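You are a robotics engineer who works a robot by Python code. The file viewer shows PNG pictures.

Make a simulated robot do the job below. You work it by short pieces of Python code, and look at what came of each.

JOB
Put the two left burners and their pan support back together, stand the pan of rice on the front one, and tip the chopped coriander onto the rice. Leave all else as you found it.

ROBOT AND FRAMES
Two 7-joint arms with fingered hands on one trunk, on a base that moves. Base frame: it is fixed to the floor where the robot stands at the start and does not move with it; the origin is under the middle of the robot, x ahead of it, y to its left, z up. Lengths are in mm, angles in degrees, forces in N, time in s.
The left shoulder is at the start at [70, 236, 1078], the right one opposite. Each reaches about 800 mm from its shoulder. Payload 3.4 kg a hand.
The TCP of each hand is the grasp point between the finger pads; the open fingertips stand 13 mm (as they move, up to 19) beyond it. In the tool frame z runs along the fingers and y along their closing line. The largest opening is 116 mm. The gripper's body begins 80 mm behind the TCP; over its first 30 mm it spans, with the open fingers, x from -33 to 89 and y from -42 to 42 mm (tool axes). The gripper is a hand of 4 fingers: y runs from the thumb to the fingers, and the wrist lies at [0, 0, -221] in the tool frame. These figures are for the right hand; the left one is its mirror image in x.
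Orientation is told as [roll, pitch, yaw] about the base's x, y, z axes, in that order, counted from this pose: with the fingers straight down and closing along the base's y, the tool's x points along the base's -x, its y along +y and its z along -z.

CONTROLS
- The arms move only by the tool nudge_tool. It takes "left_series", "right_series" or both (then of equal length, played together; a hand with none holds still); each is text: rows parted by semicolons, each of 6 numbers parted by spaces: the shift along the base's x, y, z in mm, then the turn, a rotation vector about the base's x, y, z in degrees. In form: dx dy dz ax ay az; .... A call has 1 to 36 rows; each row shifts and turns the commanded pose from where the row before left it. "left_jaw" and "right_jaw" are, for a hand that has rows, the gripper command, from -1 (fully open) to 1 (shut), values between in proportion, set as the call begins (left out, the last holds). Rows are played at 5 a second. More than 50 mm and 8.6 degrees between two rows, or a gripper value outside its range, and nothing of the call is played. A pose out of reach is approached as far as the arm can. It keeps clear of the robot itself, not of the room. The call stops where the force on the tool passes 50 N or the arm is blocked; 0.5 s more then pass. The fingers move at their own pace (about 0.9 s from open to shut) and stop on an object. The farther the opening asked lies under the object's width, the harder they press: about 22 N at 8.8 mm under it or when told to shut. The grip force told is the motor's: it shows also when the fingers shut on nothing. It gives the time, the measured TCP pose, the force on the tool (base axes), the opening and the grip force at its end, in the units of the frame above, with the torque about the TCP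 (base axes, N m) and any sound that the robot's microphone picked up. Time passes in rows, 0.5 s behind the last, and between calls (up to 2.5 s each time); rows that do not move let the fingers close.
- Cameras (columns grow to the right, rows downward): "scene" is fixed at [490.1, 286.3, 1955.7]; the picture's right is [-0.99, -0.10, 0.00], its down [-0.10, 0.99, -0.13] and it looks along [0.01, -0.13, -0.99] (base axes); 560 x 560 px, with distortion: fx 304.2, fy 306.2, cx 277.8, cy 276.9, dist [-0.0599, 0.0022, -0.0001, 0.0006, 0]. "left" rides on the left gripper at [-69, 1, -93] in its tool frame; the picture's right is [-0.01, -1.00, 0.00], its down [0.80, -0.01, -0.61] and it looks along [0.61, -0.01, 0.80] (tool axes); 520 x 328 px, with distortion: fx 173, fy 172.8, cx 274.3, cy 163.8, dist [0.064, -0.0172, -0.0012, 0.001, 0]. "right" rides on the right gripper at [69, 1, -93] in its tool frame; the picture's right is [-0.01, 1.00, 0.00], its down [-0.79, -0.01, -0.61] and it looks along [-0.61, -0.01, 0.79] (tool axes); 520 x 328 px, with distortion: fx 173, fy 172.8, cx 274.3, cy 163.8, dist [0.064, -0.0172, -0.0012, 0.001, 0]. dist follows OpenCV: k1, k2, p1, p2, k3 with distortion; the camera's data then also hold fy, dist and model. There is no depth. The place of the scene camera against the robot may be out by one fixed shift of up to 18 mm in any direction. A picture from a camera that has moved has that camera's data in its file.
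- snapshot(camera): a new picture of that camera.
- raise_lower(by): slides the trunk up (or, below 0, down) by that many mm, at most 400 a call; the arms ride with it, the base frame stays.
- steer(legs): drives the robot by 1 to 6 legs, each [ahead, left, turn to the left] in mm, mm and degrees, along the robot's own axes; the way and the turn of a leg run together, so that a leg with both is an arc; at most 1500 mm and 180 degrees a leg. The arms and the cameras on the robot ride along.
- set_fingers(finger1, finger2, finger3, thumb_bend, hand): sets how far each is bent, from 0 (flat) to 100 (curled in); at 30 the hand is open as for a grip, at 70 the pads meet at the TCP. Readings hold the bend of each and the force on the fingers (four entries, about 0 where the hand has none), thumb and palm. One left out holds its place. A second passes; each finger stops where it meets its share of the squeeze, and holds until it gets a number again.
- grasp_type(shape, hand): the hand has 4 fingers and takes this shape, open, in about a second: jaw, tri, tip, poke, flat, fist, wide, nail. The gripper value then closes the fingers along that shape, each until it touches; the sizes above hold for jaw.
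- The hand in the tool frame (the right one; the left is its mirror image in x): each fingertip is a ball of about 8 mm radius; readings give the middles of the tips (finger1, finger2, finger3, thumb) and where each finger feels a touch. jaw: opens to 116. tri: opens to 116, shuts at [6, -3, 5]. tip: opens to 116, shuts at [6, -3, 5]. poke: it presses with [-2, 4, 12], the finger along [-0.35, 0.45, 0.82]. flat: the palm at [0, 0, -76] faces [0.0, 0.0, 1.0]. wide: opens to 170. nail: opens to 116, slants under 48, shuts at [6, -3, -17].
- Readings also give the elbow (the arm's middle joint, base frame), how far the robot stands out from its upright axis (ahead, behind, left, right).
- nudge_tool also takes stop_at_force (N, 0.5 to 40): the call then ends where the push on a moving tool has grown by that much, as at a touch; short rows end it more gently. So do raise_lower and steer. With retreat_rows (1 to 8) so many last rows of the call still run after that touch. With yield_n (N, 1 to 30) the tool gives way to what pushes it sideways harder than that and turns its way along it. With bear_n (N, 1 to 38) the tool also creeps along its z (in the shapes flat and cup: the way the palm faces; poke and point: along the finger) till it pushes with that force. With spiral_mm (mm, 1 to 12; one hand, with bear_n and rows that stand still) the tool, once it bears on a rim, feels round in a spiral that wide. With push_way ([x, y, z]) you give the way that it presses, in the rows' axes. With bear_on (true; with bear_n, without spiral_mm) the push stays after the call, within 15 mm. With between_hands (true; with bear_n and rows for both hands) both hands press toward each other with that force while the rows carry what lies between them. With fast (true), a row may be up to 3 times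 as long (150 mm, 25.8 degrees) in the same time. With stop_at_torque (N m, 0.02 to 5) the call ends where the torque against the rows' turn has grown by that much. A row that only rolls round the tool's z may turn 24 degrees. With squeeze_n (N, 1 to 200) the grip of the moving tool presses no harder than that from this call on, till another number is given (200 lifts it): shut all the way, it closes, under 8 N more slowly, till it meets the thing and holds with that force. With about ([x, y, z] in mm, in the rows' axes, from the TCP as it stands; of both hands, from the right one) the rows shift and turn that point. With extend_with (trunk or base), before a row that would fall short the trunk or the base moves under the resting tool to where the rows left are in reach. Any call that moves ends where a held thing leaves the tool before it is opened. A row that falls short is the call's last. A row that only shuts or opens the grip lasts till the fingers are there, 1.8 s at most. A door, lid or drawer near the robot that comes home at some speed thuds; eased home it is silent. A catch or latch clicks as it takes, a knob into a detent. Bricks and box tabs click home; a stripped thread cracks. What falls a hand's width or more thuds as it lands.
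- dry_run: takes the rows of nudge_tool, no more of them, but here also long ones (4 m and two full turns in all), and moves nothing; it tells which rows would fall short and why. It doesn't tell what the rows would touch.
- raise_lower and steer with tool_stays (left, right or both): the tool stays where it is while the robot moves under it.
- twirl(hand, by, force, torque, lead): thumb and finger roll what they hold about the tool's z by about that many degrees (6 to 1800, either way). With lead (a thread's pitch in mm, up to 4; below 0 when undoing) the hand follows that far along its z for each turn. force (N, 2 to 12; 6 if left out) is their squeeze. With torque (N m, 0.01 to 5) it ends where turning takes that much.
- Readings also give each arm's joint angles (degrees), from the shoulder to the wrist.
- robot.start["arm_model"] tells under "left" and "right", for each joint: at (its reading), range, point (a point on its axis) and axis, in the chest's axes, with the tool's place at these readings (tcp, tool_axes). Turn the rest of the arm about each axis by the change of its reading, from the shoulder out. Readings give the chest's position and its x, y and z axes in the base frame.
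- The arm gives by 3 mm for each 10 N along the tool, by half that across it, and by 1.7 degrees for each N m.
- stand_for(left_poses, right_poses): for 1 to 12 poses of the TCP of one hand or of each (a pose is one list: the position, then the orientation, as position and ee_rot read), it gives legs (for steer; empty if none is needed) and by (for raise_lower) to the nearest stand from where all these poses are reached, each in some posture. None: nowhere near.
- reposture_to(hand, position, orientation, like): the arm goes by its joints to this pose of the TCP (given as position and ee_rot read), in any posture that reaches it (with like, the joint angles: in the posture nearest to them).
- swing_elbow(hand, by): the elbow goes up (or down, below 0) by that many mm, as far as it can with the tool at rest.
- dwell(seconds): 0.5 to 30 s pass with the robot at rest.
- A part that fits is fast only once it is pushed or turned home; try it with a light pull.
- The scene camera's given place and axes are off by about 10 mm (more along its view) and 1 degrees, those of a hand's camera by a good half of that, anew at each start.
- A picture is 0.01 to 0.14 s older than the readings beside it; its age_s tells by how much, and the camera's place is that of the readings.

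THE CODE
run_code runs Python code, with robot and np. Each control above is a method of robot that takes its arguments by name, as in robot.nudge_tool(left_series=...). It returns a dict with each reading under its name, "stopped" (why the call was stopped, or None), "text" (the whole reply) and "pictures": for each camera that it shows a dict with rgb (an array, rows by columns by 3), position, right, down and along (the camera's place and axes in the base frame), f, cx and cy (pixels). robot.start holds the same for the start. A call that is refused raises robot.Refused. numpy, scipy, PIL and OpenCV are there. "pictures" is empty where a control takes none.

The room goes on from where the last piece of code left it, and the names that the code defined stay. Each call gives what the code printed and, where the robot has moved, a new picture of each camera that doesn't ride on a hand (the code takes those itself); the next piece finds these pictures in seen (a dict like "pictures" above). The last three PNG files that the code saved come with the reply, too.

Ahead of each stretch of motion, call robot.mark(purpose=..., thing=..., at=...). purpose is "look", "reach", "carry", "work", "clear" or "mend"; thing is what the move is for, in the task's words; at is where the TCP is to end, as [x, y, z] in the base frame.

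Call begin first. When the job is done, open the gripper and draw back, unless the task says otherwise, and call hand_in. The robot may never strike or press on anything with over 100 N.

Request:
begin()

```text
The code runs in /workdir/runs/start0.
time: 0.0
left_position: [564.7, 156.4, 1145.6]
left_ee_rot: [0.1, 0.0, 0.0]
left_force: [-0.2, 0.2, 0.0]
left_moment: [0.01, -0.01, 0.02]
left_opening: 115.9
left_grasp_force: 0.0
left_shape: jaw
left_bend: [30.0, 30.0, 30.0, 30.0]
left_finger forces: [0.0, 0.0, 0.0, 0.0, 0.0, 0.1]
left_fingertips: [[-19.0, 65.7, 4.5], [19.9, 66.2, 5.0], [19.1, -66.7, 5.1], [-19.3, -65.9, 4.3]]
left_joint angles: [124.8, 3.1, -111.1, 22.3, -59.2, 115.1, -70.4]
left_elbow: [301.9, 224.2, 1227.1]
right_position: [368.2, -299.0, 1066.8]
right_ee_rot: [0.1, 0.1, 0.1]
right_force: [-0.1, -0.1, 0.4]
right_moment: [-0.02, 0.0, -0.01]
right_opening: 116.0
right_grasp_force: 0.0
right_shape: jaw
right_bend: [30.0, 30.0, 30.0, 30.0]
right_finger forces: [0.1, 0.1, 0.1, 0.0, 0.0, 0.0]
right_fingertips: [[18.9, 66.7, 5.3], [-19.2, 65.9, 5.1], [-19.5, -66.3, 5.3], [18.9, -67.3, 4.9]]
right_joint angles: [126.3, 69.8, -90.6, 112.4, -64.0, 115.3, 138.5]
right_elbow: [169.7, -481.6, 1150.5]
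trunk travel left (down, up): [-584.0, 356.0]
robot x, y, heading: [-0.7, -0.6, -0.2]
stands out: [661.0, 263.0, 299.0, 549.0]
chest position: [2.2, -1.2, 1077.3]
chest axes: [[1.0, 0.0, -0.0027], [0.0, 1.0, 0.001], [0.0027, -0.001, 1.0]]
at 0 s; pictures: scene
```

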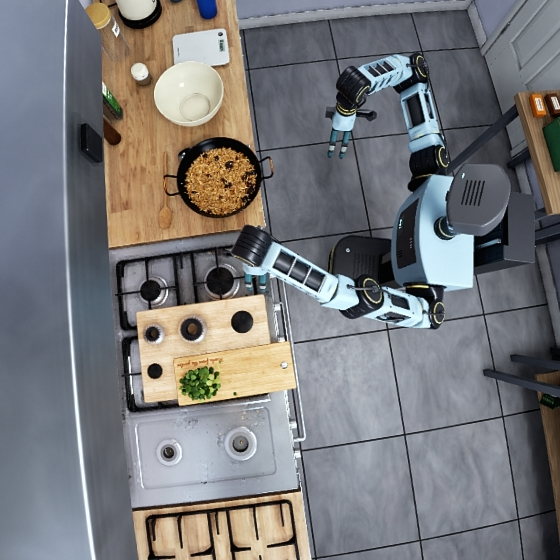

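```python
from PIL import Image
import cv2, json
print(robot.start.keys())
print(robot.start['arm_model'])
def save(p,name,scale=1,crop=None):
    im=Image.fromarray(p['rgb'])
    if crop: im=im.crop(crop)
    if scale!=1: im=im.resize((int(im.width*scale),int(im.height*scale)),Image.LANCZOS)
    im.save(name)
S=robot.snapshot(camera='scene'); print(S.keys())
sc=S['pictures']['scene']; print({k:v for k,v in sc.items() if k!='rgb'})
L=robot.snapshot(camera='left')['pictures']['left']
R=robot.snapshot(camera='right')['pictures']['right']
print({k:v for k,v in L.items() if k!='rgb'})
save(sc,'a.png',4,(100,220,330,560))
save(L,'b.png',2.5);save(R,'c.png',2)
```

```text
dict_keys(['stopped', 'text', 'time', 'left_position', 'left_ee_rot', 'left_force', 'left_moment', 'left_opening', 'left_grasp_force', 'left_shape', 'left_bend', 'left_finger forces', 'left_fingertips', 'left_joint angles', 'left_elbow', 'right_position', 'right_ee_rot', 'right_force', 'right_moment', 'right_opening', 'right_grasp_force', 'right_shape', 'right_bend', 'right_finger forces', 'right_fingertips', 'right_joint angles', 'right_elbow', 'trunk travel left (down, up)', 'robot x, y, heading', 'stands out', 'chest position', 'chest axes', 'pictures', 'arm_model'])
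{'left': {'at': [124.84, 3.11, -111.07, 22.34, -59.25, 115.14, -70.36], 'range': [[-66.0, 170.0], [-23.0, 147.0], [-147.0, 147.0], [2.0, 144.0], [-164.0, 164.0], [-115.0, 115.0], [-172.0, 172.0]], 'point': [[67.1, 170.3, 0.1], [67.1, 237.2, 0.0], [134.2, 241.7, 47.0], [297.9, 225.4, 149.1], [382.8, 221.3, 204.0], [558.4, 158.6, 292.6], [558.7, 158.6, 237.6]], 'axis': [[0.0, -1.0, 0.001], [-0.5735, 0.0008, 0.8192], [-0.818, -0.0548, -0.5726], [0.5192, 0.3582, -0.776], [-0.8507, 0.3035, -0.4291], [0.3357, 0.942, 0.0006], [-0.0046, 0.001, 1.0]], 'slides': [False, False, False, False, False, False, False], 'tcp': [559.4, 158.4, 71.1], 'tool_axes': [[-1.0, -0.0003, -0.0046], [-0.0003, 1.0, -0.001], [0.0046, -0.001, -1.0]]}, 'right': {'at': [126.33, 69.81, -90.61, 112.45, -63.96, 115.27, 138.49], 'range': [[-66.0, 170.0], [-23.0, 147.0], [-147.0, 147.0], [2.0, 144.0], [-164.0, 164.0], [-115.0, 115.0], [-172.0, 172.0]], 'point': [[67.1, -168.1, 0.4], [67.1, -235.0, 0.5], [89.8, -312.0, 17.4], [164.8, -481.8, 72.6], [238.5, -437.0, 125.8], [361.7, -297.1, 214.3], [362.0, -297.2, 159.3]], 'axis': [[0.0, -1.0, 0.001], [0.5946, -0.0008, -0.804], [0.2775, -0.9383, 0.2061], [-0.5865, 0.0045, 0.8099], [0.5973, 0.6778, 0.4288], [-0.749, 0.6626, -0.0041], [0.0045, -0.001, -1.0]], 'slides': [False, False, False, False, False, False, False], 'tcp': [362.7, -297.4, -7.2], 'tool_axes': [[-1.0, -0.0002, -0.0045], [-0.0002, 1.0, -0.001], [0.0045, -0.001, -1.0]]}}
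dict_keys(['stopped', 'text', 'taken', 'pictures'])
{'position': array([ 490.1,  286.3, 1955.7]), 'right': array([-0.9947, -0.1033,  0.    ]), 'down': array([-0.1025,  0.9867, -0.1258]), 'along': array([ 0.013 , -0.1251, -0.9921]), 'f': 304.2, 'cx': 277.8, 'cy': 276.9, 'fy': 306.2, 'dist': array([-0.0599,  0.0022, -0.0001,  0.0006,  0.    ]), 'model': 'radial', 'age_s': 0.071}
{'position': array([ 634.8,  157.1, 1238.7]), 'right': array([ 0.0104, -1.    , -0.0015]), 'down': array([-0.7944, -0.0092,  0.6073]), 'along': array([-0.6072, -0.0051, -0.7944]), 'f': 173.0, 'cx': 274.3, 'cy': 163.8, 'fy': 172.8, 'dist': array([ 0.064 , -0.0172, -0.0012,  0.001 ,  0.    ]), 'model': 'radial', 'age_s': 0.038}
at 0 s; pictures: a.png, b.png, c.png
```

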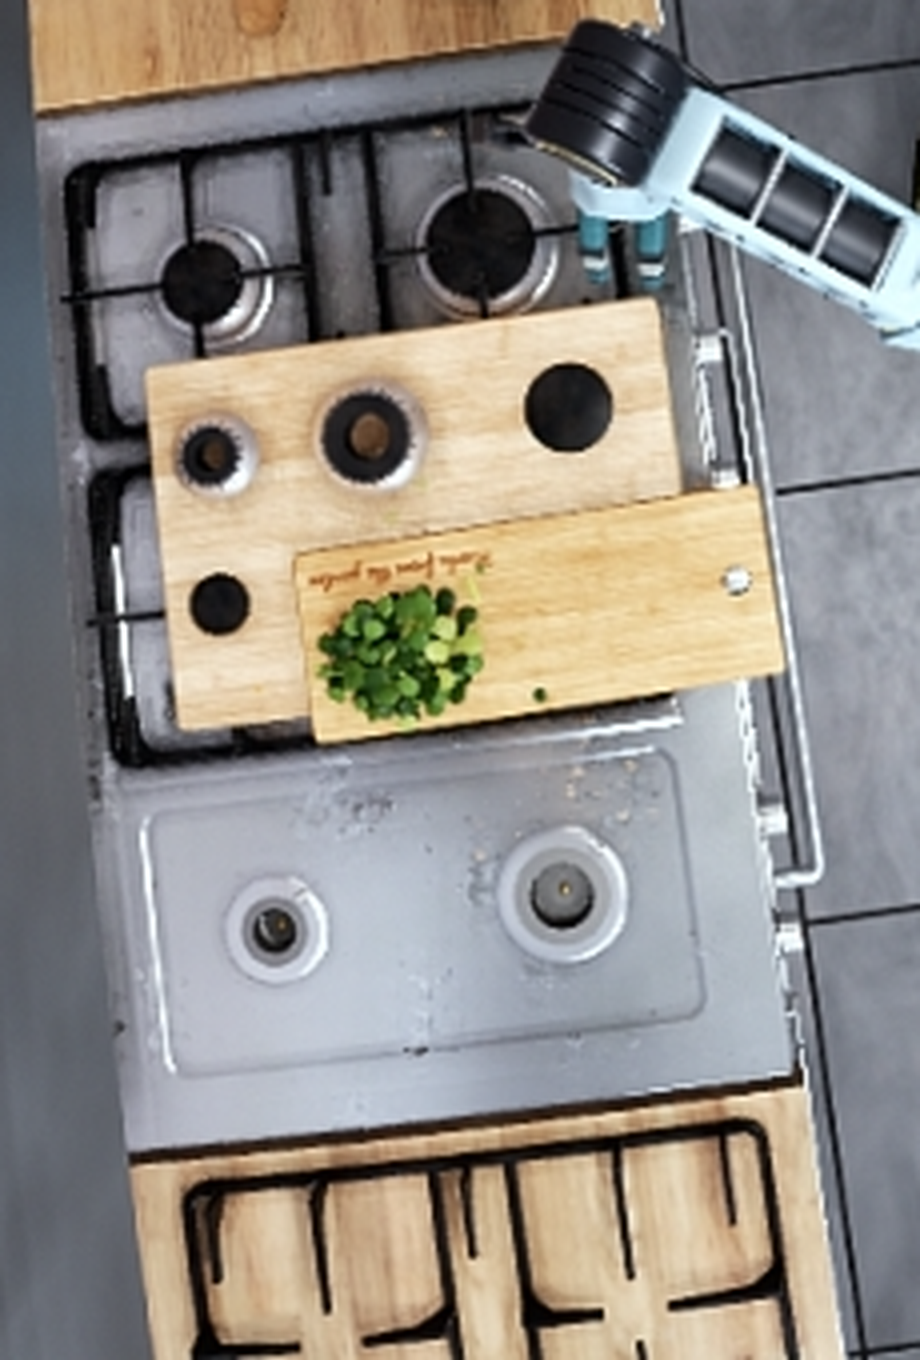

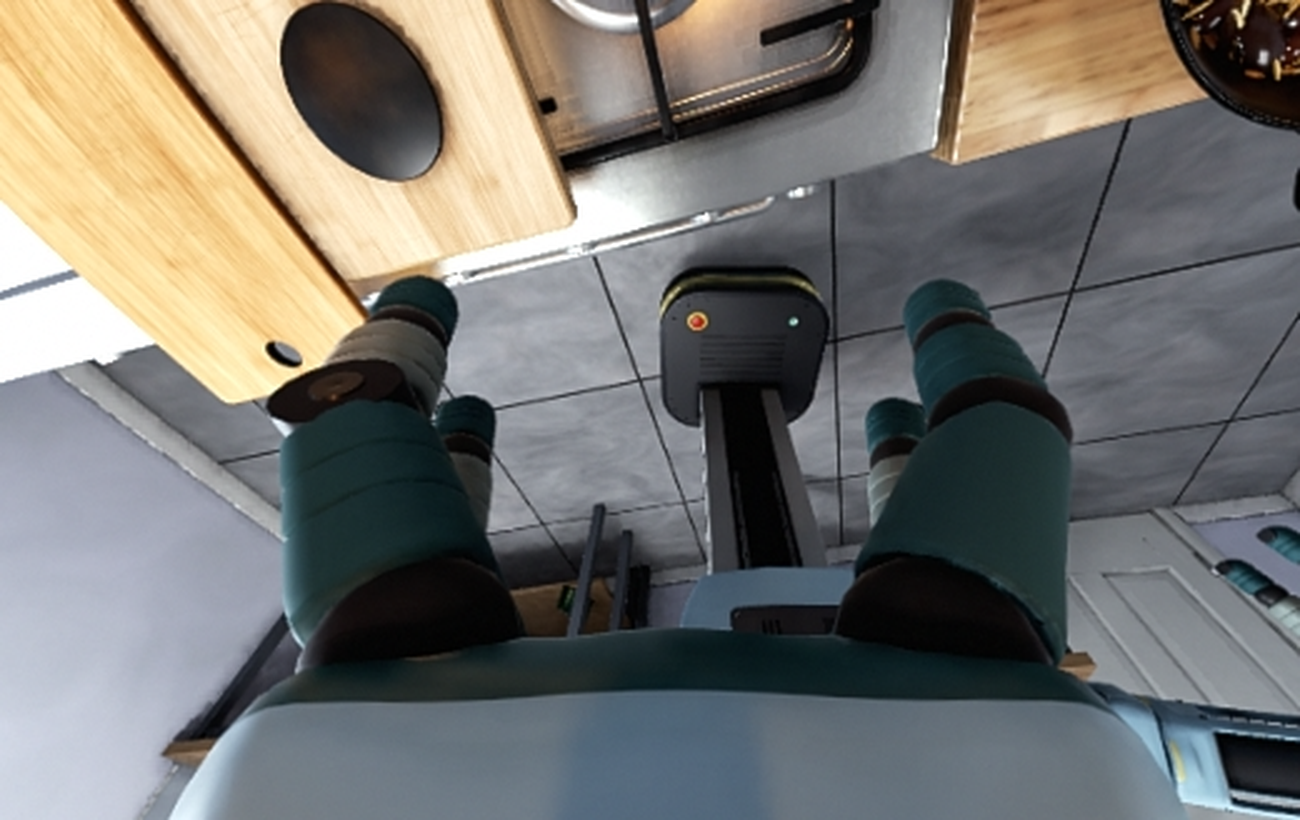

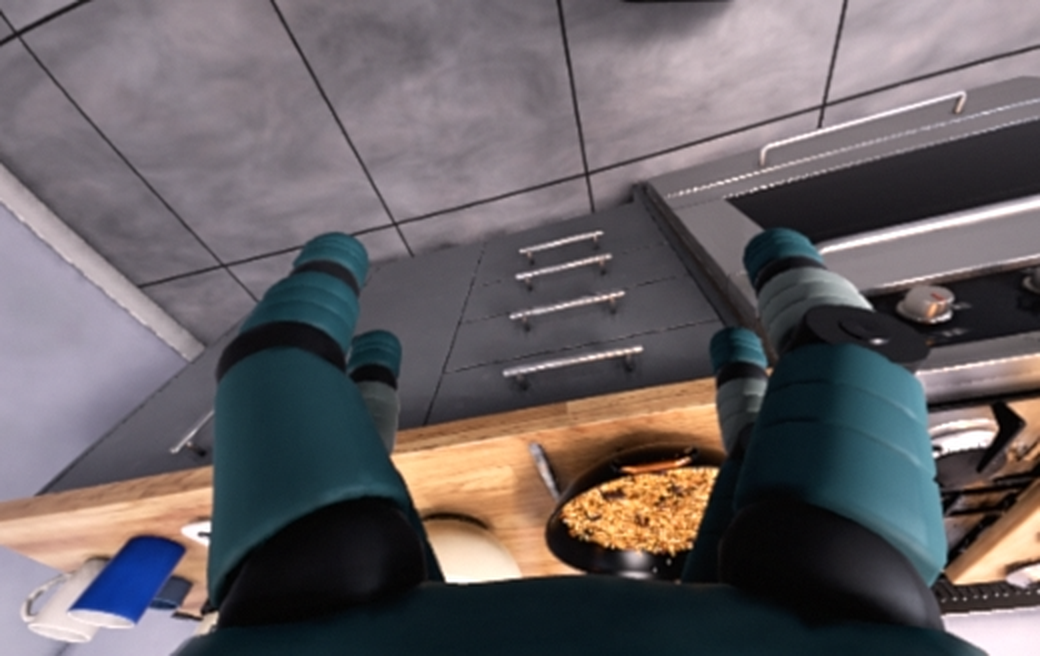

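```python
from scipy.spatial.transform import Rotation as Rot
def K(p): return np.array([[p['f'],0,p['cx']],[0,p['fy'],p['cy']],[0,0,1]])
def Rc(p):
    M=np.array([p['right'],p['down'],p['along']],float).T
    u,s,v=np.linalg.svd(M); return u@v
def ray(p,uv):
    n=cv2.undistortPointsIter(np.array([[uv]],float),K(p),np.array(p['dist'],float),None,None,(cv2.TERM_CRITERIA_COUNT|cv2.TERM_CRITERIA_EPS,100,1e-9))[0,0]
    d=Rc(p)@np.array([n[0],n[1],1]); return d/np.linalg.norm(d)
def onz(p,uv,z):
    d=ray(p,uv); o=np.array(p['position'],float); return o+d*(z-o[2])/d[2]
def proj(p,X):
    X=np.atleast_2d(np.array(X,float)); c=(X-np.array(p['position'],float))@Rc(p)
    uv,_=cv2.projectPoints(c,np.zeros(3),np.zeros(3),K(p),np.array(p['dist'],float)); return uv[:,0]
def tri(obs):
    A=np.zeros((3,3));b=np.zeros(3)
    for p,uv in obs:
        d=ray(p,uv);M=np.eye(3)-np.outer(d,d);A+=M;b+=M@np.array(p['position'],float)
    X=np.linalg.solve(A,b)
    return X,[np.round(proj(p,X)[0]-uv,1) for p,uv in obs]
np.set_printoptions(precision=1,suppress=True)
# several pictures averaged to reduce grain
def avgsnap(cam,n=4):
    ps=[robot.snapshot(camera=cam)['pictures'][cam] for _ in range(n)]
    p=dict(ps[-1]); p['rgb']=np.mean([q['rgb'].astype(float) for q in ps],0).round().astype(np.uint8); return p
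sc0=avgsnap('scene',6); L0=avgsnap('left'); R0=avgsnap('right')
save(sc0,'a.png',7,(150,120,290,240))
save(sc0,'b.png',6,(125,480,315,560))
save(sc0,'c.png',7,(125,285,305,415))
```

```text
at 0 s; pictures: a.png, b.png, c.png
```

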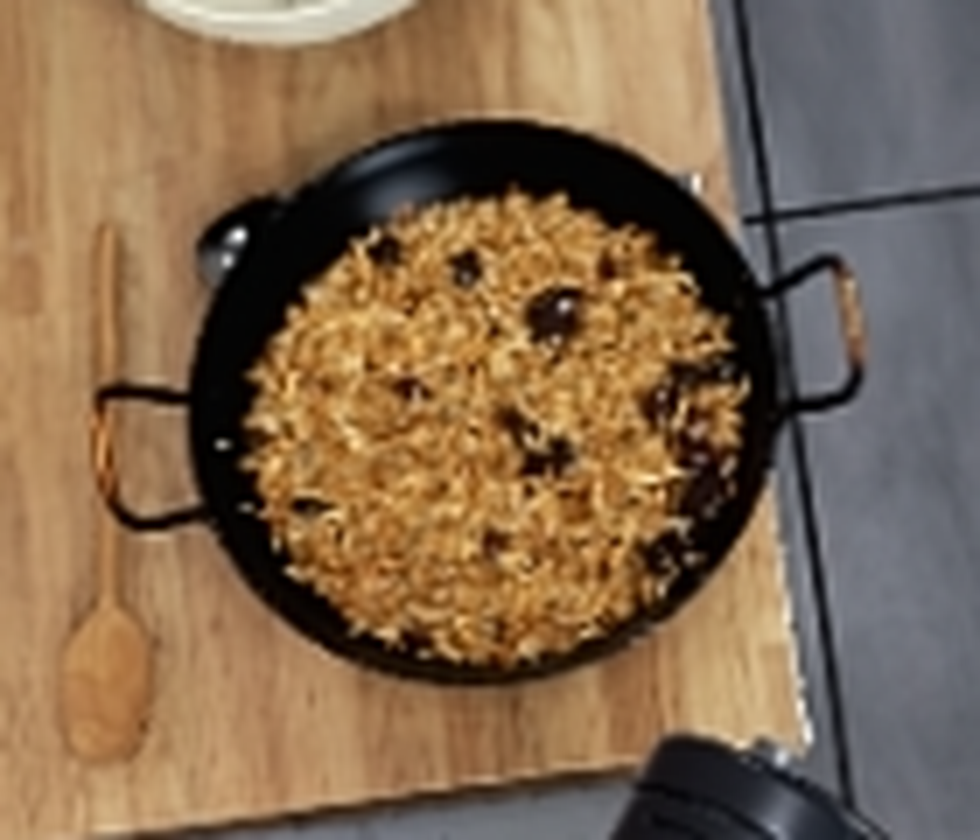

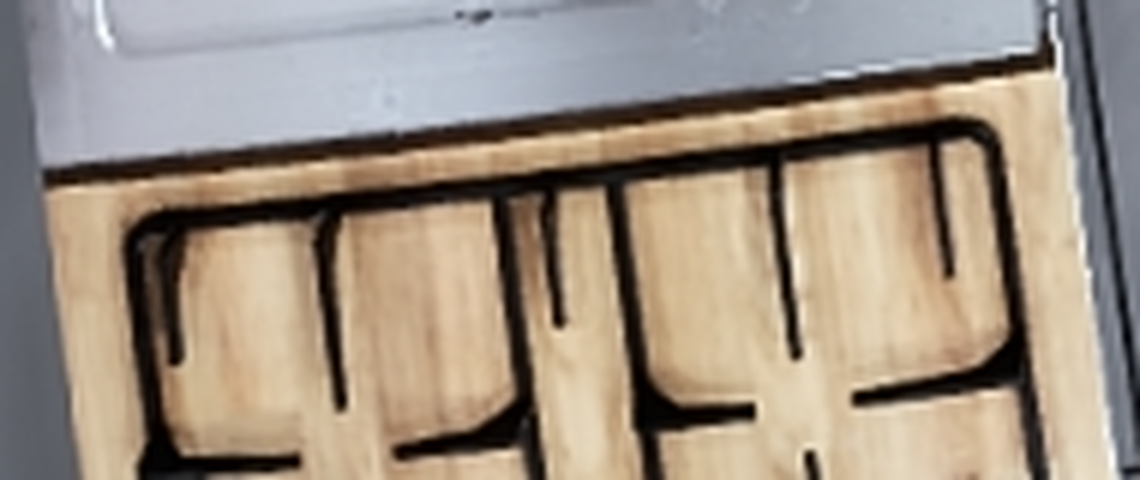

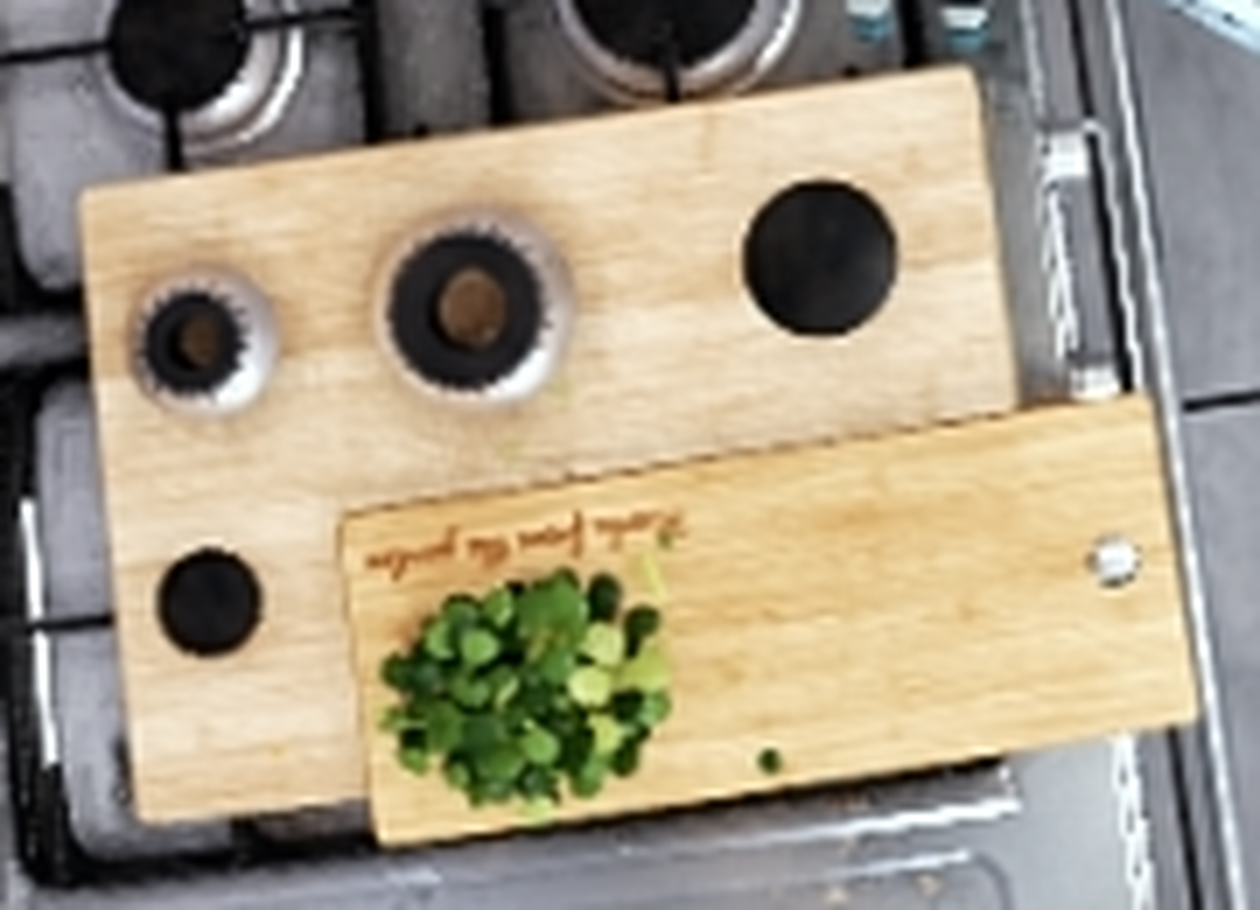

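```python
def Z(uv,s,o=(0,0)): return np.array(uv)/s+np.array(o)-0.5
print('cap',tri([(sc0,Z((820,258),7,(125,285))),(L0,Z((362,91),2.5))]))
print('boardcorner',tri([(sc0,Z((972,66),7,(125,285))),(L0,Z((577,220),2.5))]))
print('hole',tri([(sc0,Z((1113,562),7,(125,285))),(L0,Z((284,353),2.5))]))
print('herb corner',tri([(sc0,Z((1197,718),7,(125,285))),(L0,Z((228,404),2.5))]))
print('counter corner',tri([(sc0,Z((810,750),7,(150,120))),(L0,Z((955,163),2.5))]))
print('handle',tri([(sc0,Z((850,315),7,(150,120))),(R0,Z((657,466),2))]))
save(L0,'a.png',4,(0,0,300,200)); save(R0,'b.png',5,(240,170,520,328)); save(sc0,'c.png',8,(125,400,305,510))
```

```text
cap (array([613.9, 319.2, 958.3]), [array([-2.7,  0.5]), array([5.5, 8.4])])
boardcorner (array([551.7, 224.7, 928.5]), [array([-1.8,  1.5]), array([3.8, 3.6])])
hole (array([461.7, 443.4, 955.6]), [array([-1.9,  1. ]), array([4.1, 2.7])])
herb corner (array([416.3, 508.2, 957.2]), [array([-1.8,  1. ]), array([3.9, 2.2])])
counter corner (array([575.4, -38.6, 857.8]), [array([-1.2, -1.4]), array([-3.9,  2.9])])
handle (array([ 566.2, -210.9,  997.1]), [array([-0.3, -0.7]), array([ 1.2, -1.1])])
at 0 s; pictures: a.png, b.png, c.png
```

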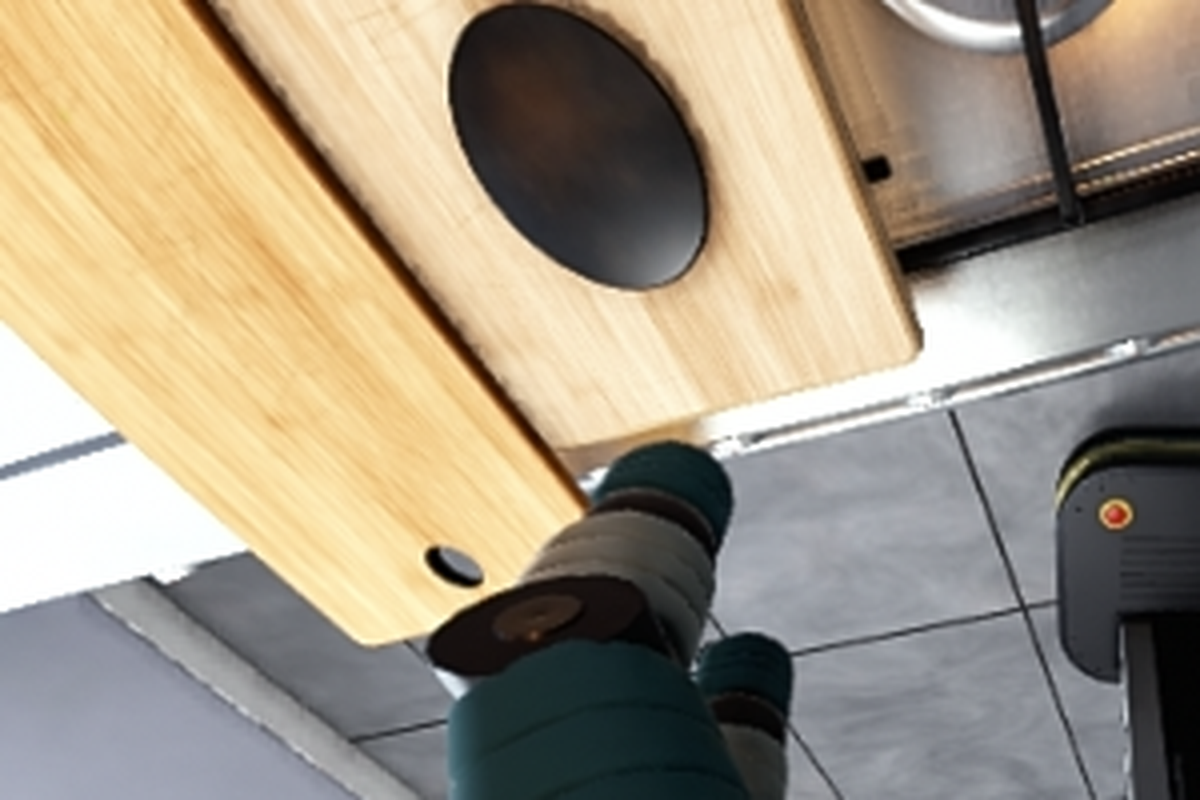

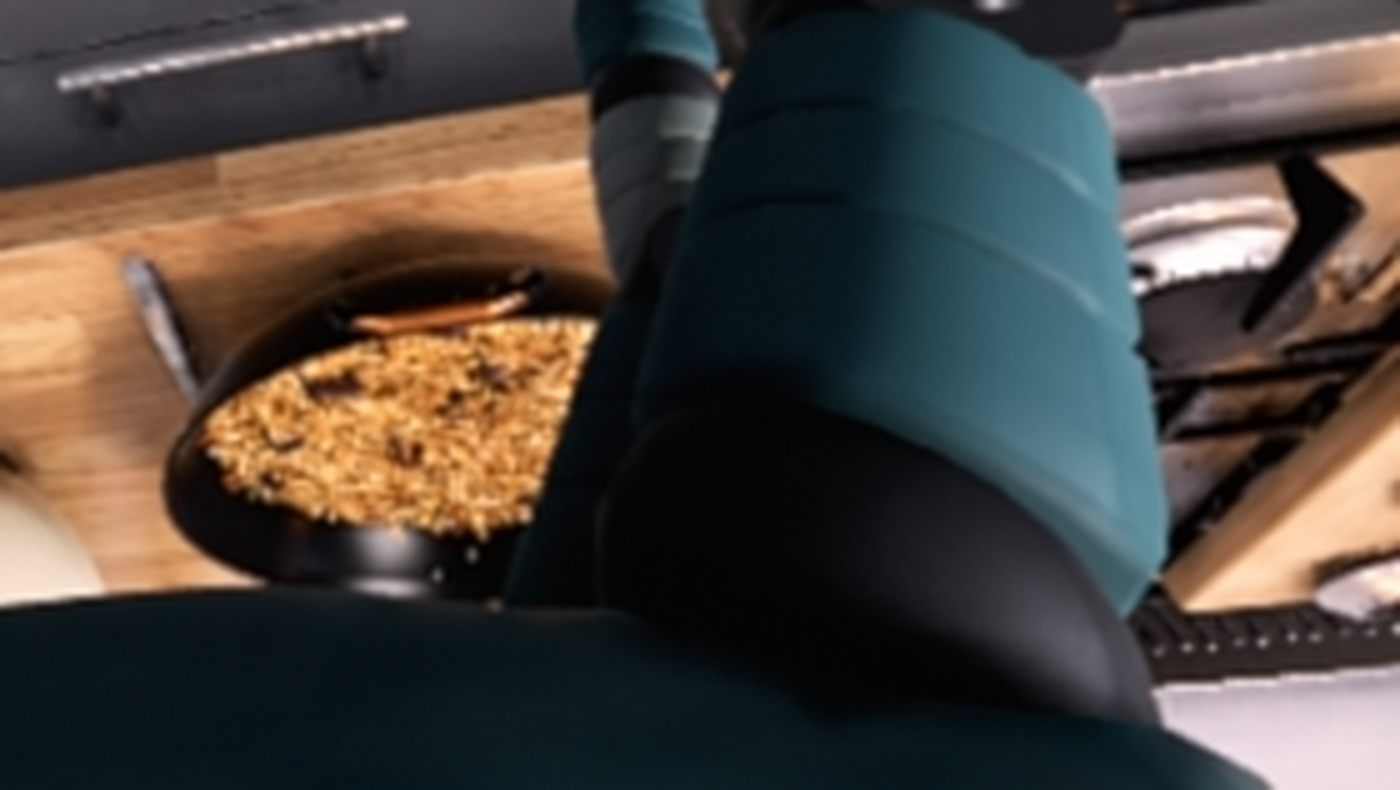

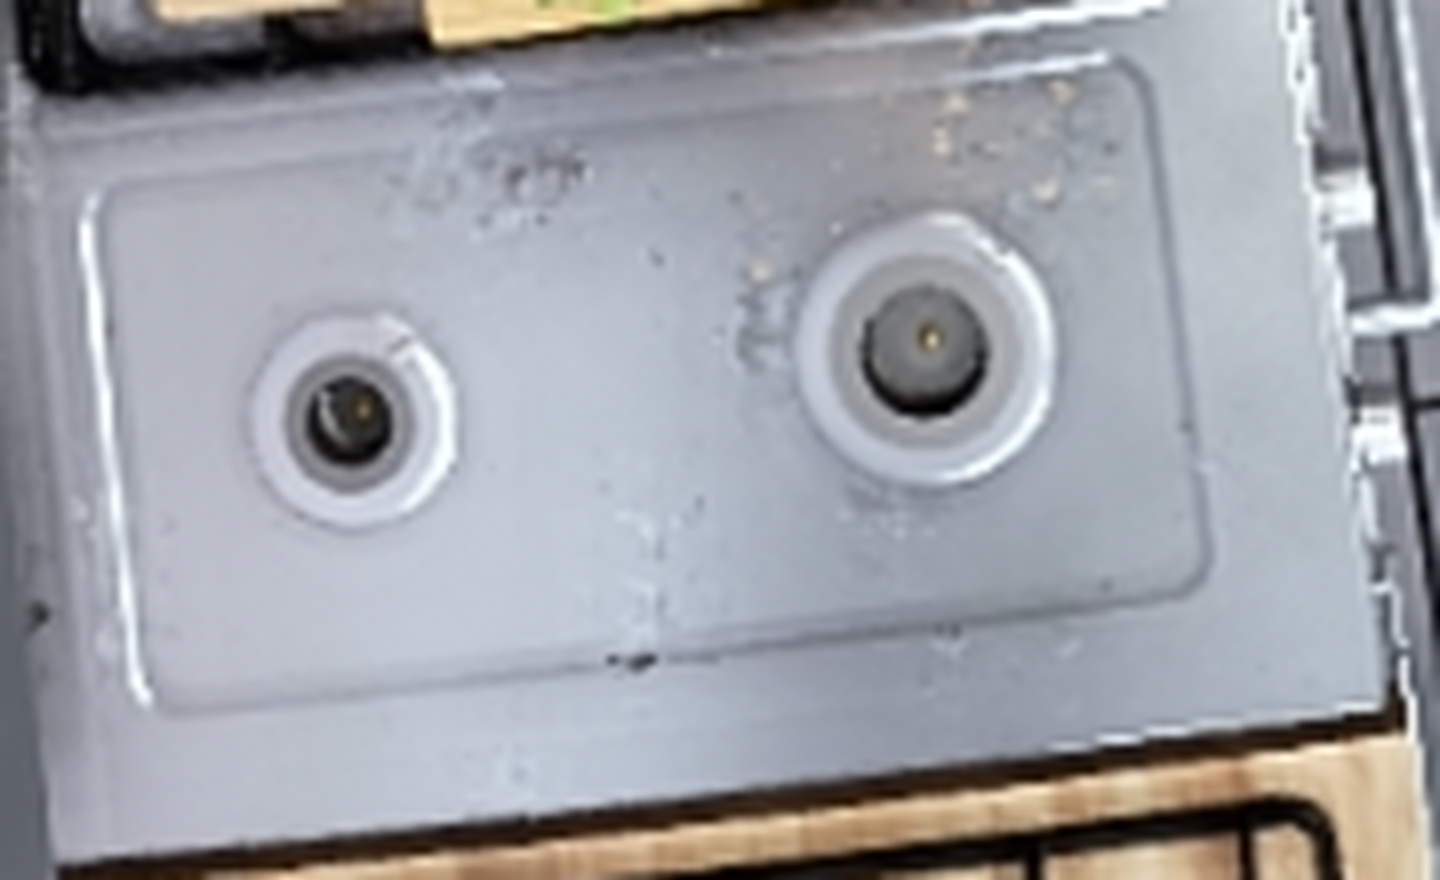

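```python
st=robot.start
def Rtool(rpy):
    return Rot.from_euler('xyz',rpy,degrees=True).as_matrix()@np.diag([-1,1,-1.])
def tips(r,h):
    return np.array(r[h+'_position'])+np.array(r[h+'_fingertips'])@Rtool(r[h+'_ee_rot']).T
for h in ('left','right'):
    print(h,tips(st,h),proj(sc0,tips(st,h)))
print('L cam tips',proj(L0,tips(st,'left'))*2.5)
print('R cam tips',proj(R0,tips(st,'right'))*2)
pts={'bigcrown':((192.5,329),955),'smallcrown':((154,333.5),955),'bigcap':((241.6,321.4),955),'smallcap':((154.5,370.5),955),
'fb':((240.2,443.5),905),'rb':((168.2,452),905),'hobFL':((299,488),900),'hobRL':((131.5,507.5),900),'hobFR':((265,229),900),'hobRR':((109,248),900),
'supFR':((290,499),905),'supRR':((146,515),905),'pan':((218.5,177),980),'hnear':((271,164.5),990),'hfar':((164,183.5),990),
'herbRR':((173.5,358),965),'herbRL':((179,405.5),965),'herbFR':((288,341),965),'herbFL':((295.5,387),965),'rfb':((222,281),915),'rrb':((153,291),915)}
for k,(uv,z) in pts.items(): print(k,onz(sc0,uv,z))
im=cv2.resize(sc0['rgb'],None,fx=8,fy=8,interpolation=cv2.INTER_CUBIC)
for h in ('left','right'):
    for u in proj(sc0,tips(st,h)): cv2.circle(im,tuple(((u+.5)*8).astype(int)),5,(255,0,0),-1)
Image.fromarray(np.hstack([im[215*8:305*8,220*8:300*8],im[85*8:175*8,310*8:390*8]])).save('a.png')
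save(sc0,'b.png',2.4)
```

```text
left [[ 583.7  222.1 1141.2]
 [ 544.8  222.6 1140.7]
 [ 545.6   89.7 1140.4]
 [ 584.    90.5 1141.2]] [[245.6 287.9]
 [260.  289.7]
 [265.1 241.3]
 [251.1 240.1]]
right [[ 349.2 -232.3 1061.6]
 [ 387.3 -233.1 1061.8]
 [ 387.8 -365.3 1061.4]
 [ 349.4 -366.3 1061.8]] [[339.1 154.3]
 [327.2 152.8]
 [330.  115.4]
 [341.9 116.2]]
L cam tips [[418.7 330.9]
 [465.8 447.1]
 [906.6 448.3]
 [955.9 335. ]]
R cam tips [[770.7 259.2]
 [729.1 353. ]
 [377.  356. ]
 [333.4 264.2]]
bigcrown [762.9 358.5 955. ]
smallcrown [888.1 387.1 955. ]
bigcap [605.7 317.  955. ]
smallcap [869.7 503.8 955. ]
fb [570.9 717.2 905. ]
rb [807.5 773.6 905. ]
hobFL [362.2 841.7 900. ]
hobRL [912.4 974.2 900. ]
hobFR [567.2 -12.7 900. ]
hobRR [1121.8  112.2  900. ]
supFR [388.7 877.2 905. ]
supRR [858.5 988.  905. ]
pan [ 739.  -154.6  980. ]
hnear [ 565.1 -212.1  990. ]
hfar [ 918.2 -110.2  990. ]
herbRR [809.6 455.6 965. ]
herbRL [772.6 599.9 965. ]
herbFR [449.3 362.7 965. ]
herbFL [411.4 502.6 965. ]
rfb [693.8 189.  915. ]
rrb [929.  248.4 915. ]
at 0 s; pictures: a.png, b.png
```

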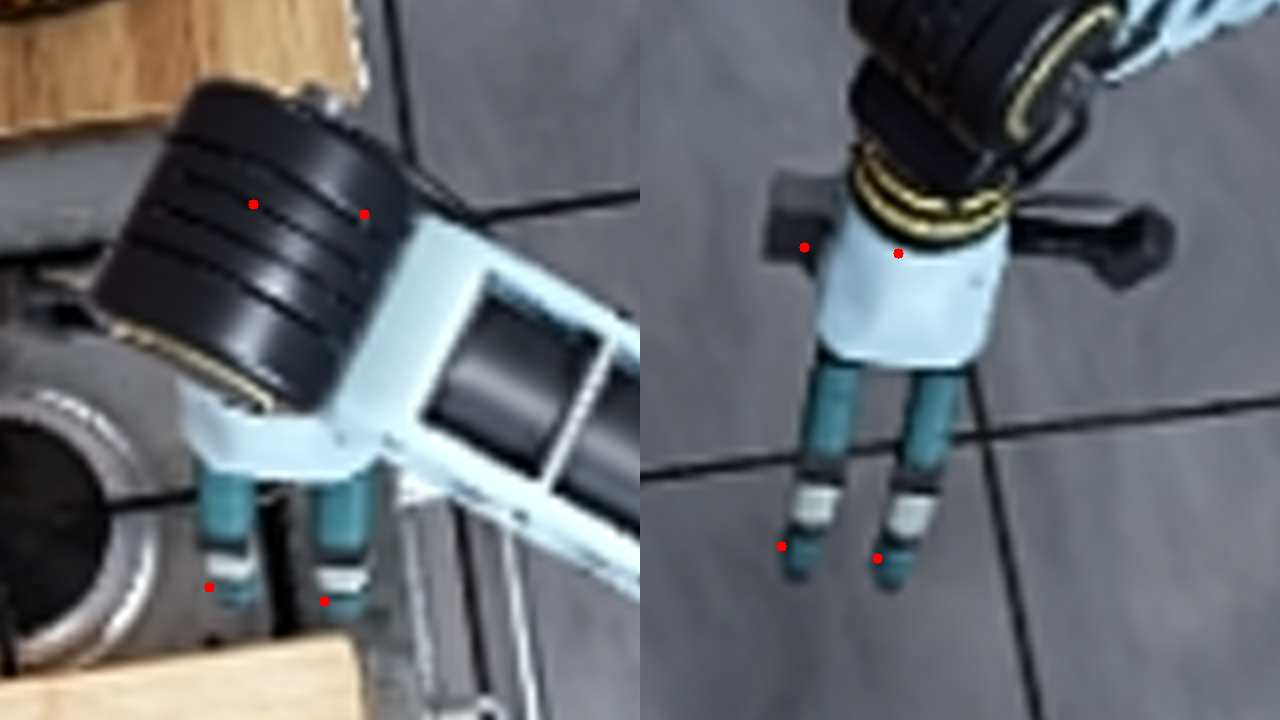

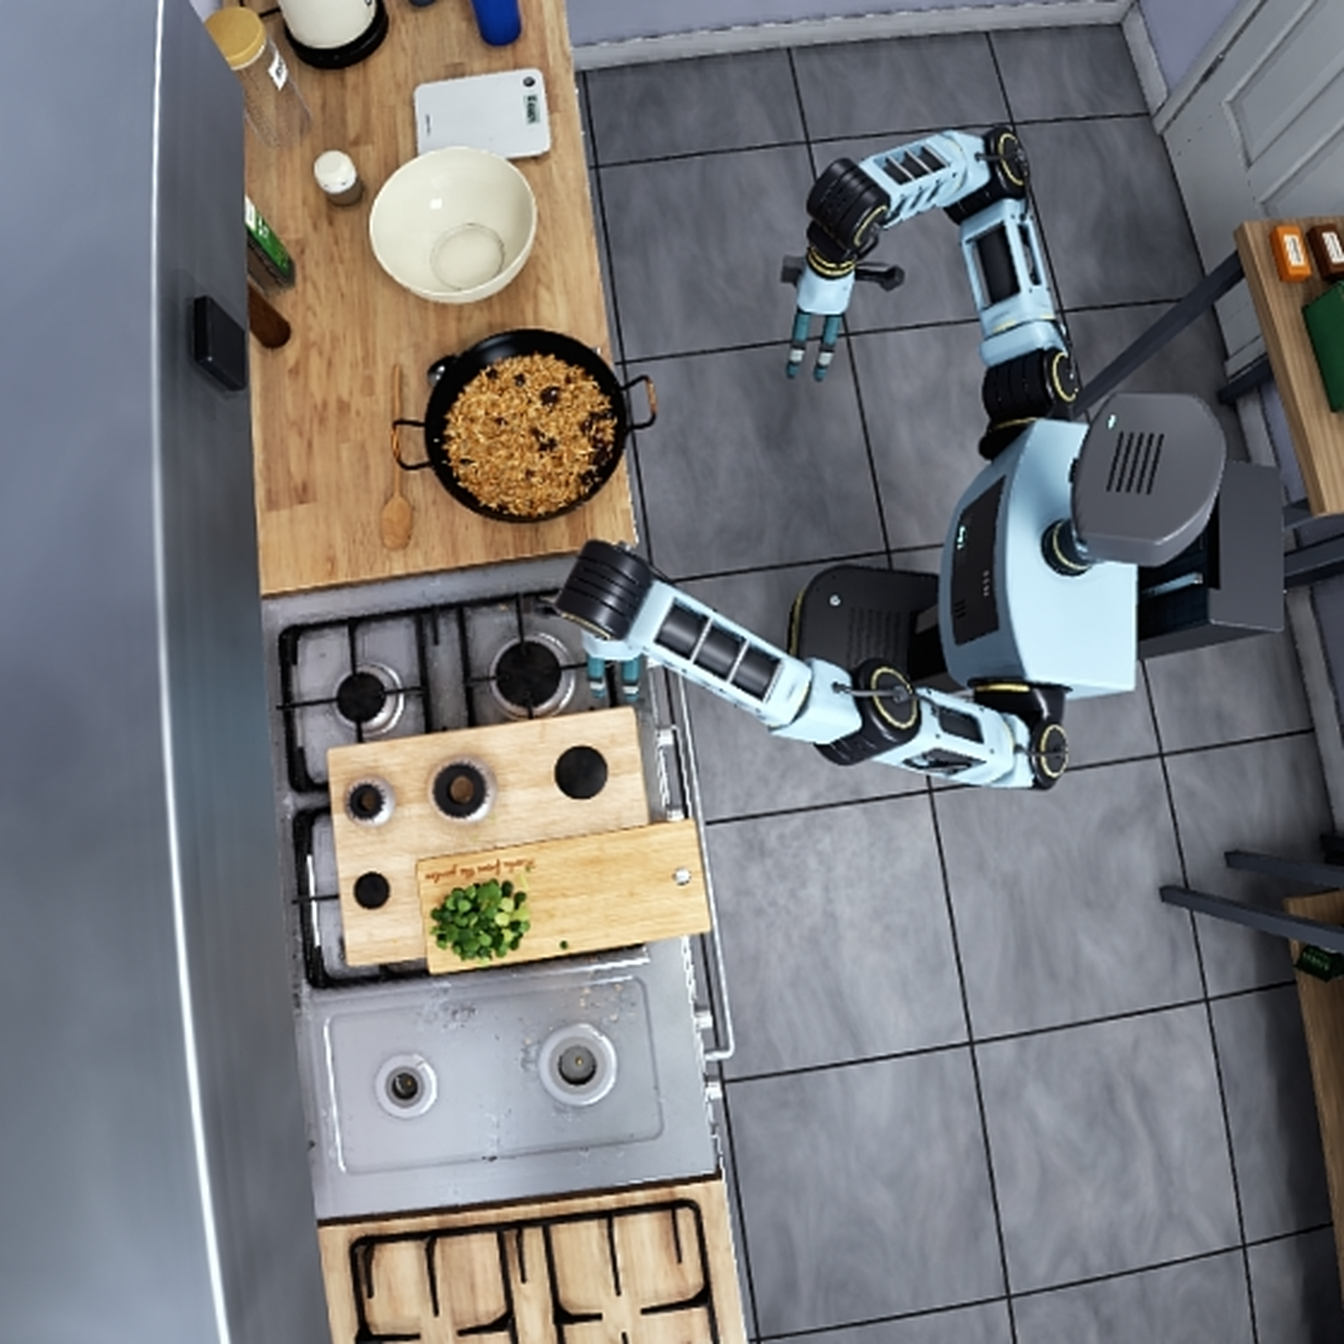

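```python
print('led',tri([(sc0,Z((835,600),2.4)),(L0,Z((794,322),2.5))]))
for z in (100,200,300):
    print(z,[onz(L0,Z(u,2.5),z) for u in [(745,266),(660,300),(830,300),(662,400),(822,400),(697,321),(794,322)]])
print('oven handle end',tri([(sc0,Z((660,575),2.4)),(R0,Z((830,245),2))]))
save(R0,'a.png',4,(260,0,520,200)); save(sc0,'b.png',6,(255,200,420,345))
def P(x,y,z,yaw): return [x,y,z,0,0,yaw]
for h in ('left_poses','right_poses'):
  for yaw in (13.5,103.5,-76.5,-166.5):
    r=robot.stand_for(**{h:[P(898,387,965,yaw),P(880,503,965,yaw),P(817,773,915,yaw),P(580,717,915,yaw),P(615,317,960,yaw)]})
    print(h,yaw,r['text'])
```

```text
led (array([ 110.3, -144.1,  150.6]), [array([-0. ,  1.1]), array([1., 0.])])
100 [array([243.7,   3. , 100. ]), array([148.6, 228.4, 100. ]), array([ 151.4, -238.3,  100. ]), array([-192.5,  231.5,  100. ]), array([-187. , -285.6,  100. ]), array([ 87.2, 124.7, 100. ]), array([  85.9, -151.2,  100. ])]
200 [array([278. ,  16.5, 200. ]), array([191.3, 222.1, 200. ]), array([ 193.9, -203.6,  200. ]), array([-119.8,  225. ,  200. ]), array([-114.8, -246.7,  200. ]), array([135.2, 127.5, 200. ]), array([ 134.1, -124.1,  200. ])]
300 [array([312.4,  30. , 300. ]), array([234. , 215.9, 300. ]), array([ 236.3, -168.8,  300. ]), array([-47.2, 218.5, 300. ]), array([ -42.7, -207.8,  300. ]), array([183.3, 130.4, 300. ]), array([182.3, -97.1, 300. ])]
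oven handle end (array([503.4,   4.3, 785.3]), [array([7.3, 3.9]), array([-10.6,  13. ])])
left_poses 13.5 legs: None
by: None
left_poses 103.5 legs: None
by: None
left_poses -76.5 legs: None
by: None
left_poses -166.5 legs: None
by: None
right_poses 13.5 legs: None
by: None
right_poses 103.5 legs: None
by: None
right_poses -76.5 legs: None
by: None
right_poses -166.5 legs: None
by: None
at 0 s; pictures: scene, a.png, b.png
```

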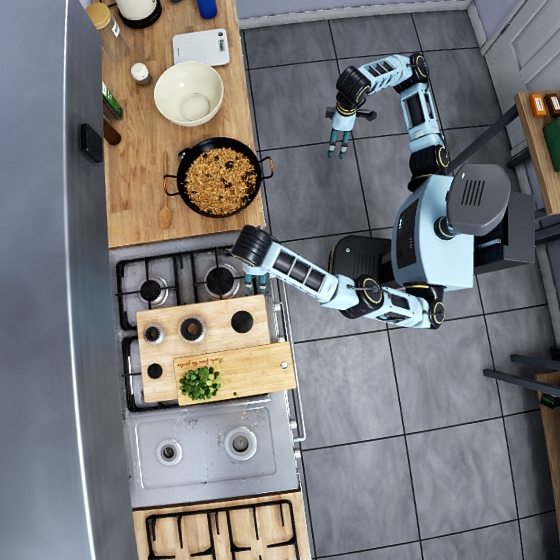

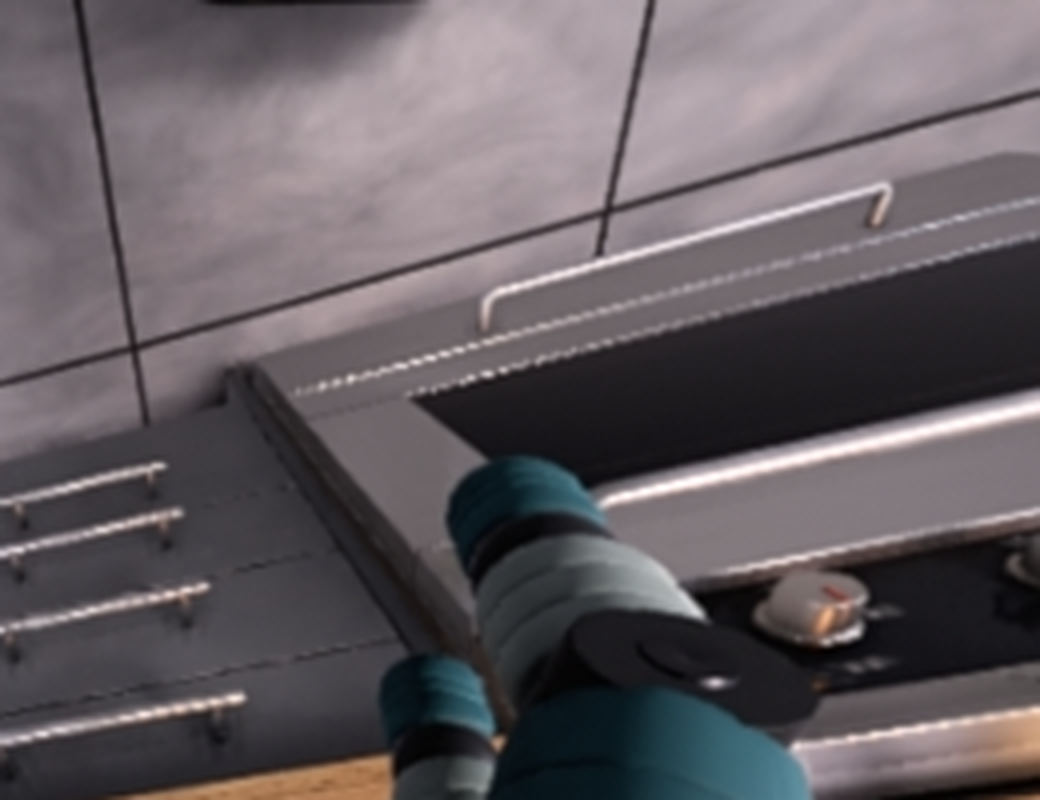

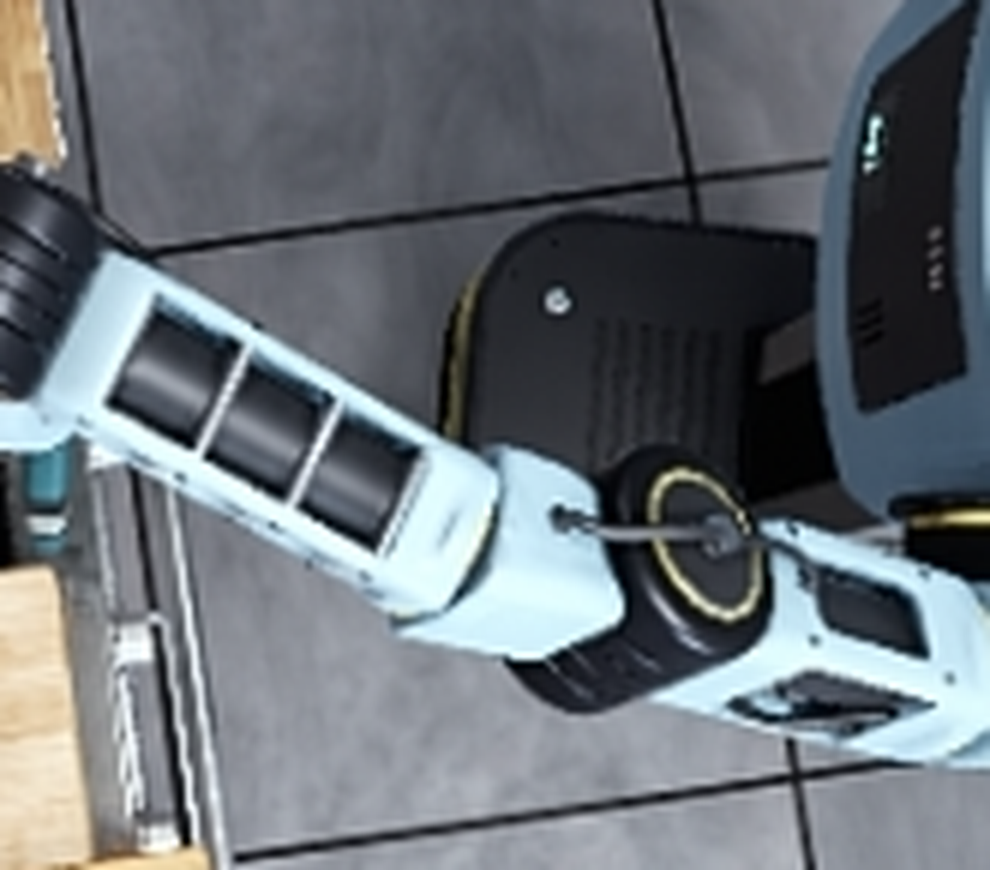

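```python
from scipy.optimize import least_squares
AM=st['arm_model']; TH=13.5
Ru=Rot.from_euler('z',TH,degrees=True).as_matrix()
def U(p): return Ru.T@np.array(p,float)
def B(u,v=None,z=None):
    return Ru@np.array(u if v is None else [u,v,z],float)
def fk(h,q):
    m=AM[h]; R=np.eye(3); t=np.zeros(3); pts=[]
    for i in range(7):
        a=np.array(m['axis'][i]);a=a/np.linalg.norm(a);p=np.array(m['point'][i])
        pts.append(R@p+t)
        Ri=Rot.from_rotvec(a*np.radians(q[i]-m['at'][i])).as_matrix()
        t=t+R@(p-Ri@p); R=R@Ri
    return R@np.array(m['tcp'])+t, R@np.array(m['tool_axes']).T, pts
def ik(h,pos,Rt,base,q0=None,n=1,margin=4):
    # base=(x,y,heading,chest z)
    Rb=Rot.from_euler('z',base[2],degrees=True).as_matrix(); p=Rb.T@(np.array(pos)-np.array([base[0],base[1],base[3]])); Rr=Rb.T@Rt
    rg=np.array(AM[h]['range']); lo=rg[:,0]+margin; hi=rg[:,1]-margin; out=[]
    for k in range(n):
        s=np.clip(np.array(q0 if q0 is not None else AM[h]['at'],float),lo+.1,hi-.1) if k==0 else np.random.uniform(lo,hi)
        def f(q):
            a,b,_=fk(h,q); return np.r_[a-p,200*Rot.from_matrix(b@Rr.T).as_rotvec(),0.003*(q-s)]
        r=least_squares(f,s,bounds=(lo,hi),max_nfev=60); e=np.linalg.norm(r.fun[:6]); out.append((e,r.x))
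        if e<1 : break
    return min(out,key=lambda a:a[0])
for k,(uv,z) in pts.items(): print(k,U(onz(sc0,np.array(uv)-[3,1.5],z)))
print('upper handle',[U(onz(sc0,np.array(u)-[3,1.5],z)) for u in [(305,438),(283,290)] for z in (700,785)])
# lower drawer handle from right camera: wall feet vs. bar
for z in (150,200,250): print(z,[U(onz(R0,Z(u,4,(260,0)),z)) for u in [(485,330),(490,297),(875,222),(885,186)]])
print('oven foot',[U(onz(R0,Z(u,4,(260,0)),z)) for u in [(245,368),(1000,152)] for z in (0,50,100)])
print('base front',[onz(R0,Z(u,4,(260,0)),z) for u in [(215,3),(420,3)] for z in (30,100,200)])
print('table',[U(onz(sc0,Z(u,2.4),z)) for u in [(1240,225),(1305,515),(1285,898)] for z in (750,900)])
```

```text
bigcrown [834.9 164.4 955. ]
smallcrown [963.5 163.  955. ]
bigcap [672.1 160.7 955. ]
smallcap [972.7 281.  955. ]
fb [731.9 558.1 905. ]
rb [975.3 557.8 905. ]
hobFL [557.9 727.7 900. ]
hobRL [1124.4  728.5  900. ]
hobFR [ 558.5 -151.6  900. ]
hobRR [1127.9 -159.9  900. ]
supFR [591.9 756.1 905. ]
supRR [1075.   754.6  905. ]
pan [ 692.1 -329.7  980. ]
hnear [ 509.4 -344.9  990. ]
hfar [ 876.9 -328.4  990. ]
herbRR [902.8 248.1 965. ]
herbRL [900.4 397.2 965. ]
herbFR [530.5 241.8 965. ]
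herbFL [526.1 386.8 965. ]
rfb [728.5  15.3 915. ]
rrb [971.5  18.2 915. ]
upper handle [array([511. , 647.2, 700. ]), array([513.2, 614.5, 785. ]), array([519.7,  55. , 700. ]), array([521.3,  62.4, 785. ])]
150 [array([579. , 129.5, 150. ]), array([539.5, 130.3, 150. ]), array([572.8, 555.3, 150. ]), array([534.7, 551. , 150. ])]
200 [array([561.3, 105.2, 200. ]), array([523.7, 106. , 200. ]), array([555.4, 509.9, 200. ]), array([519.2, 505.8, 200. ])]
250 [array([543.6,  80.9, 250. ]), array([508. ,  81.7, 250. ]), array([538. , 464.5, 250. ]), array([503.7, 460.7, 250. ])]
oven foot [array([ 593.4, -149.7,    0. ]), array([ 577.3, -158.8,   50. ]), array([ 561.3, -167.9,  100. ]), array([575.4, 816.4,   0. ]), array([560.1, 765.6,  50. ]), array([544.9, 714.9, 100. ])]
base front [array([ 205.8, -116.3,   30. ]), array([ 211.6, -127.7,  100. ]), array([ 219.9, -143.9,  200. ]), array([211.4, 120.7,  30. ]), array([216.9,  94.6, 100. ]), array([224.7,  57.4, 200. ])]
table [array([-683.9, -687.4,  750. ]), array([-531.2, -581.4,  900. ]), array([-650.2, -106. ,  750. ]), array([-501.7,  -72.4,  900. ]), array([-454.4,  537.5,  750. ]), array([-330.2,  491. ,  900. ])]
at 0 s; pictures: none, as the robot has not moved
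```

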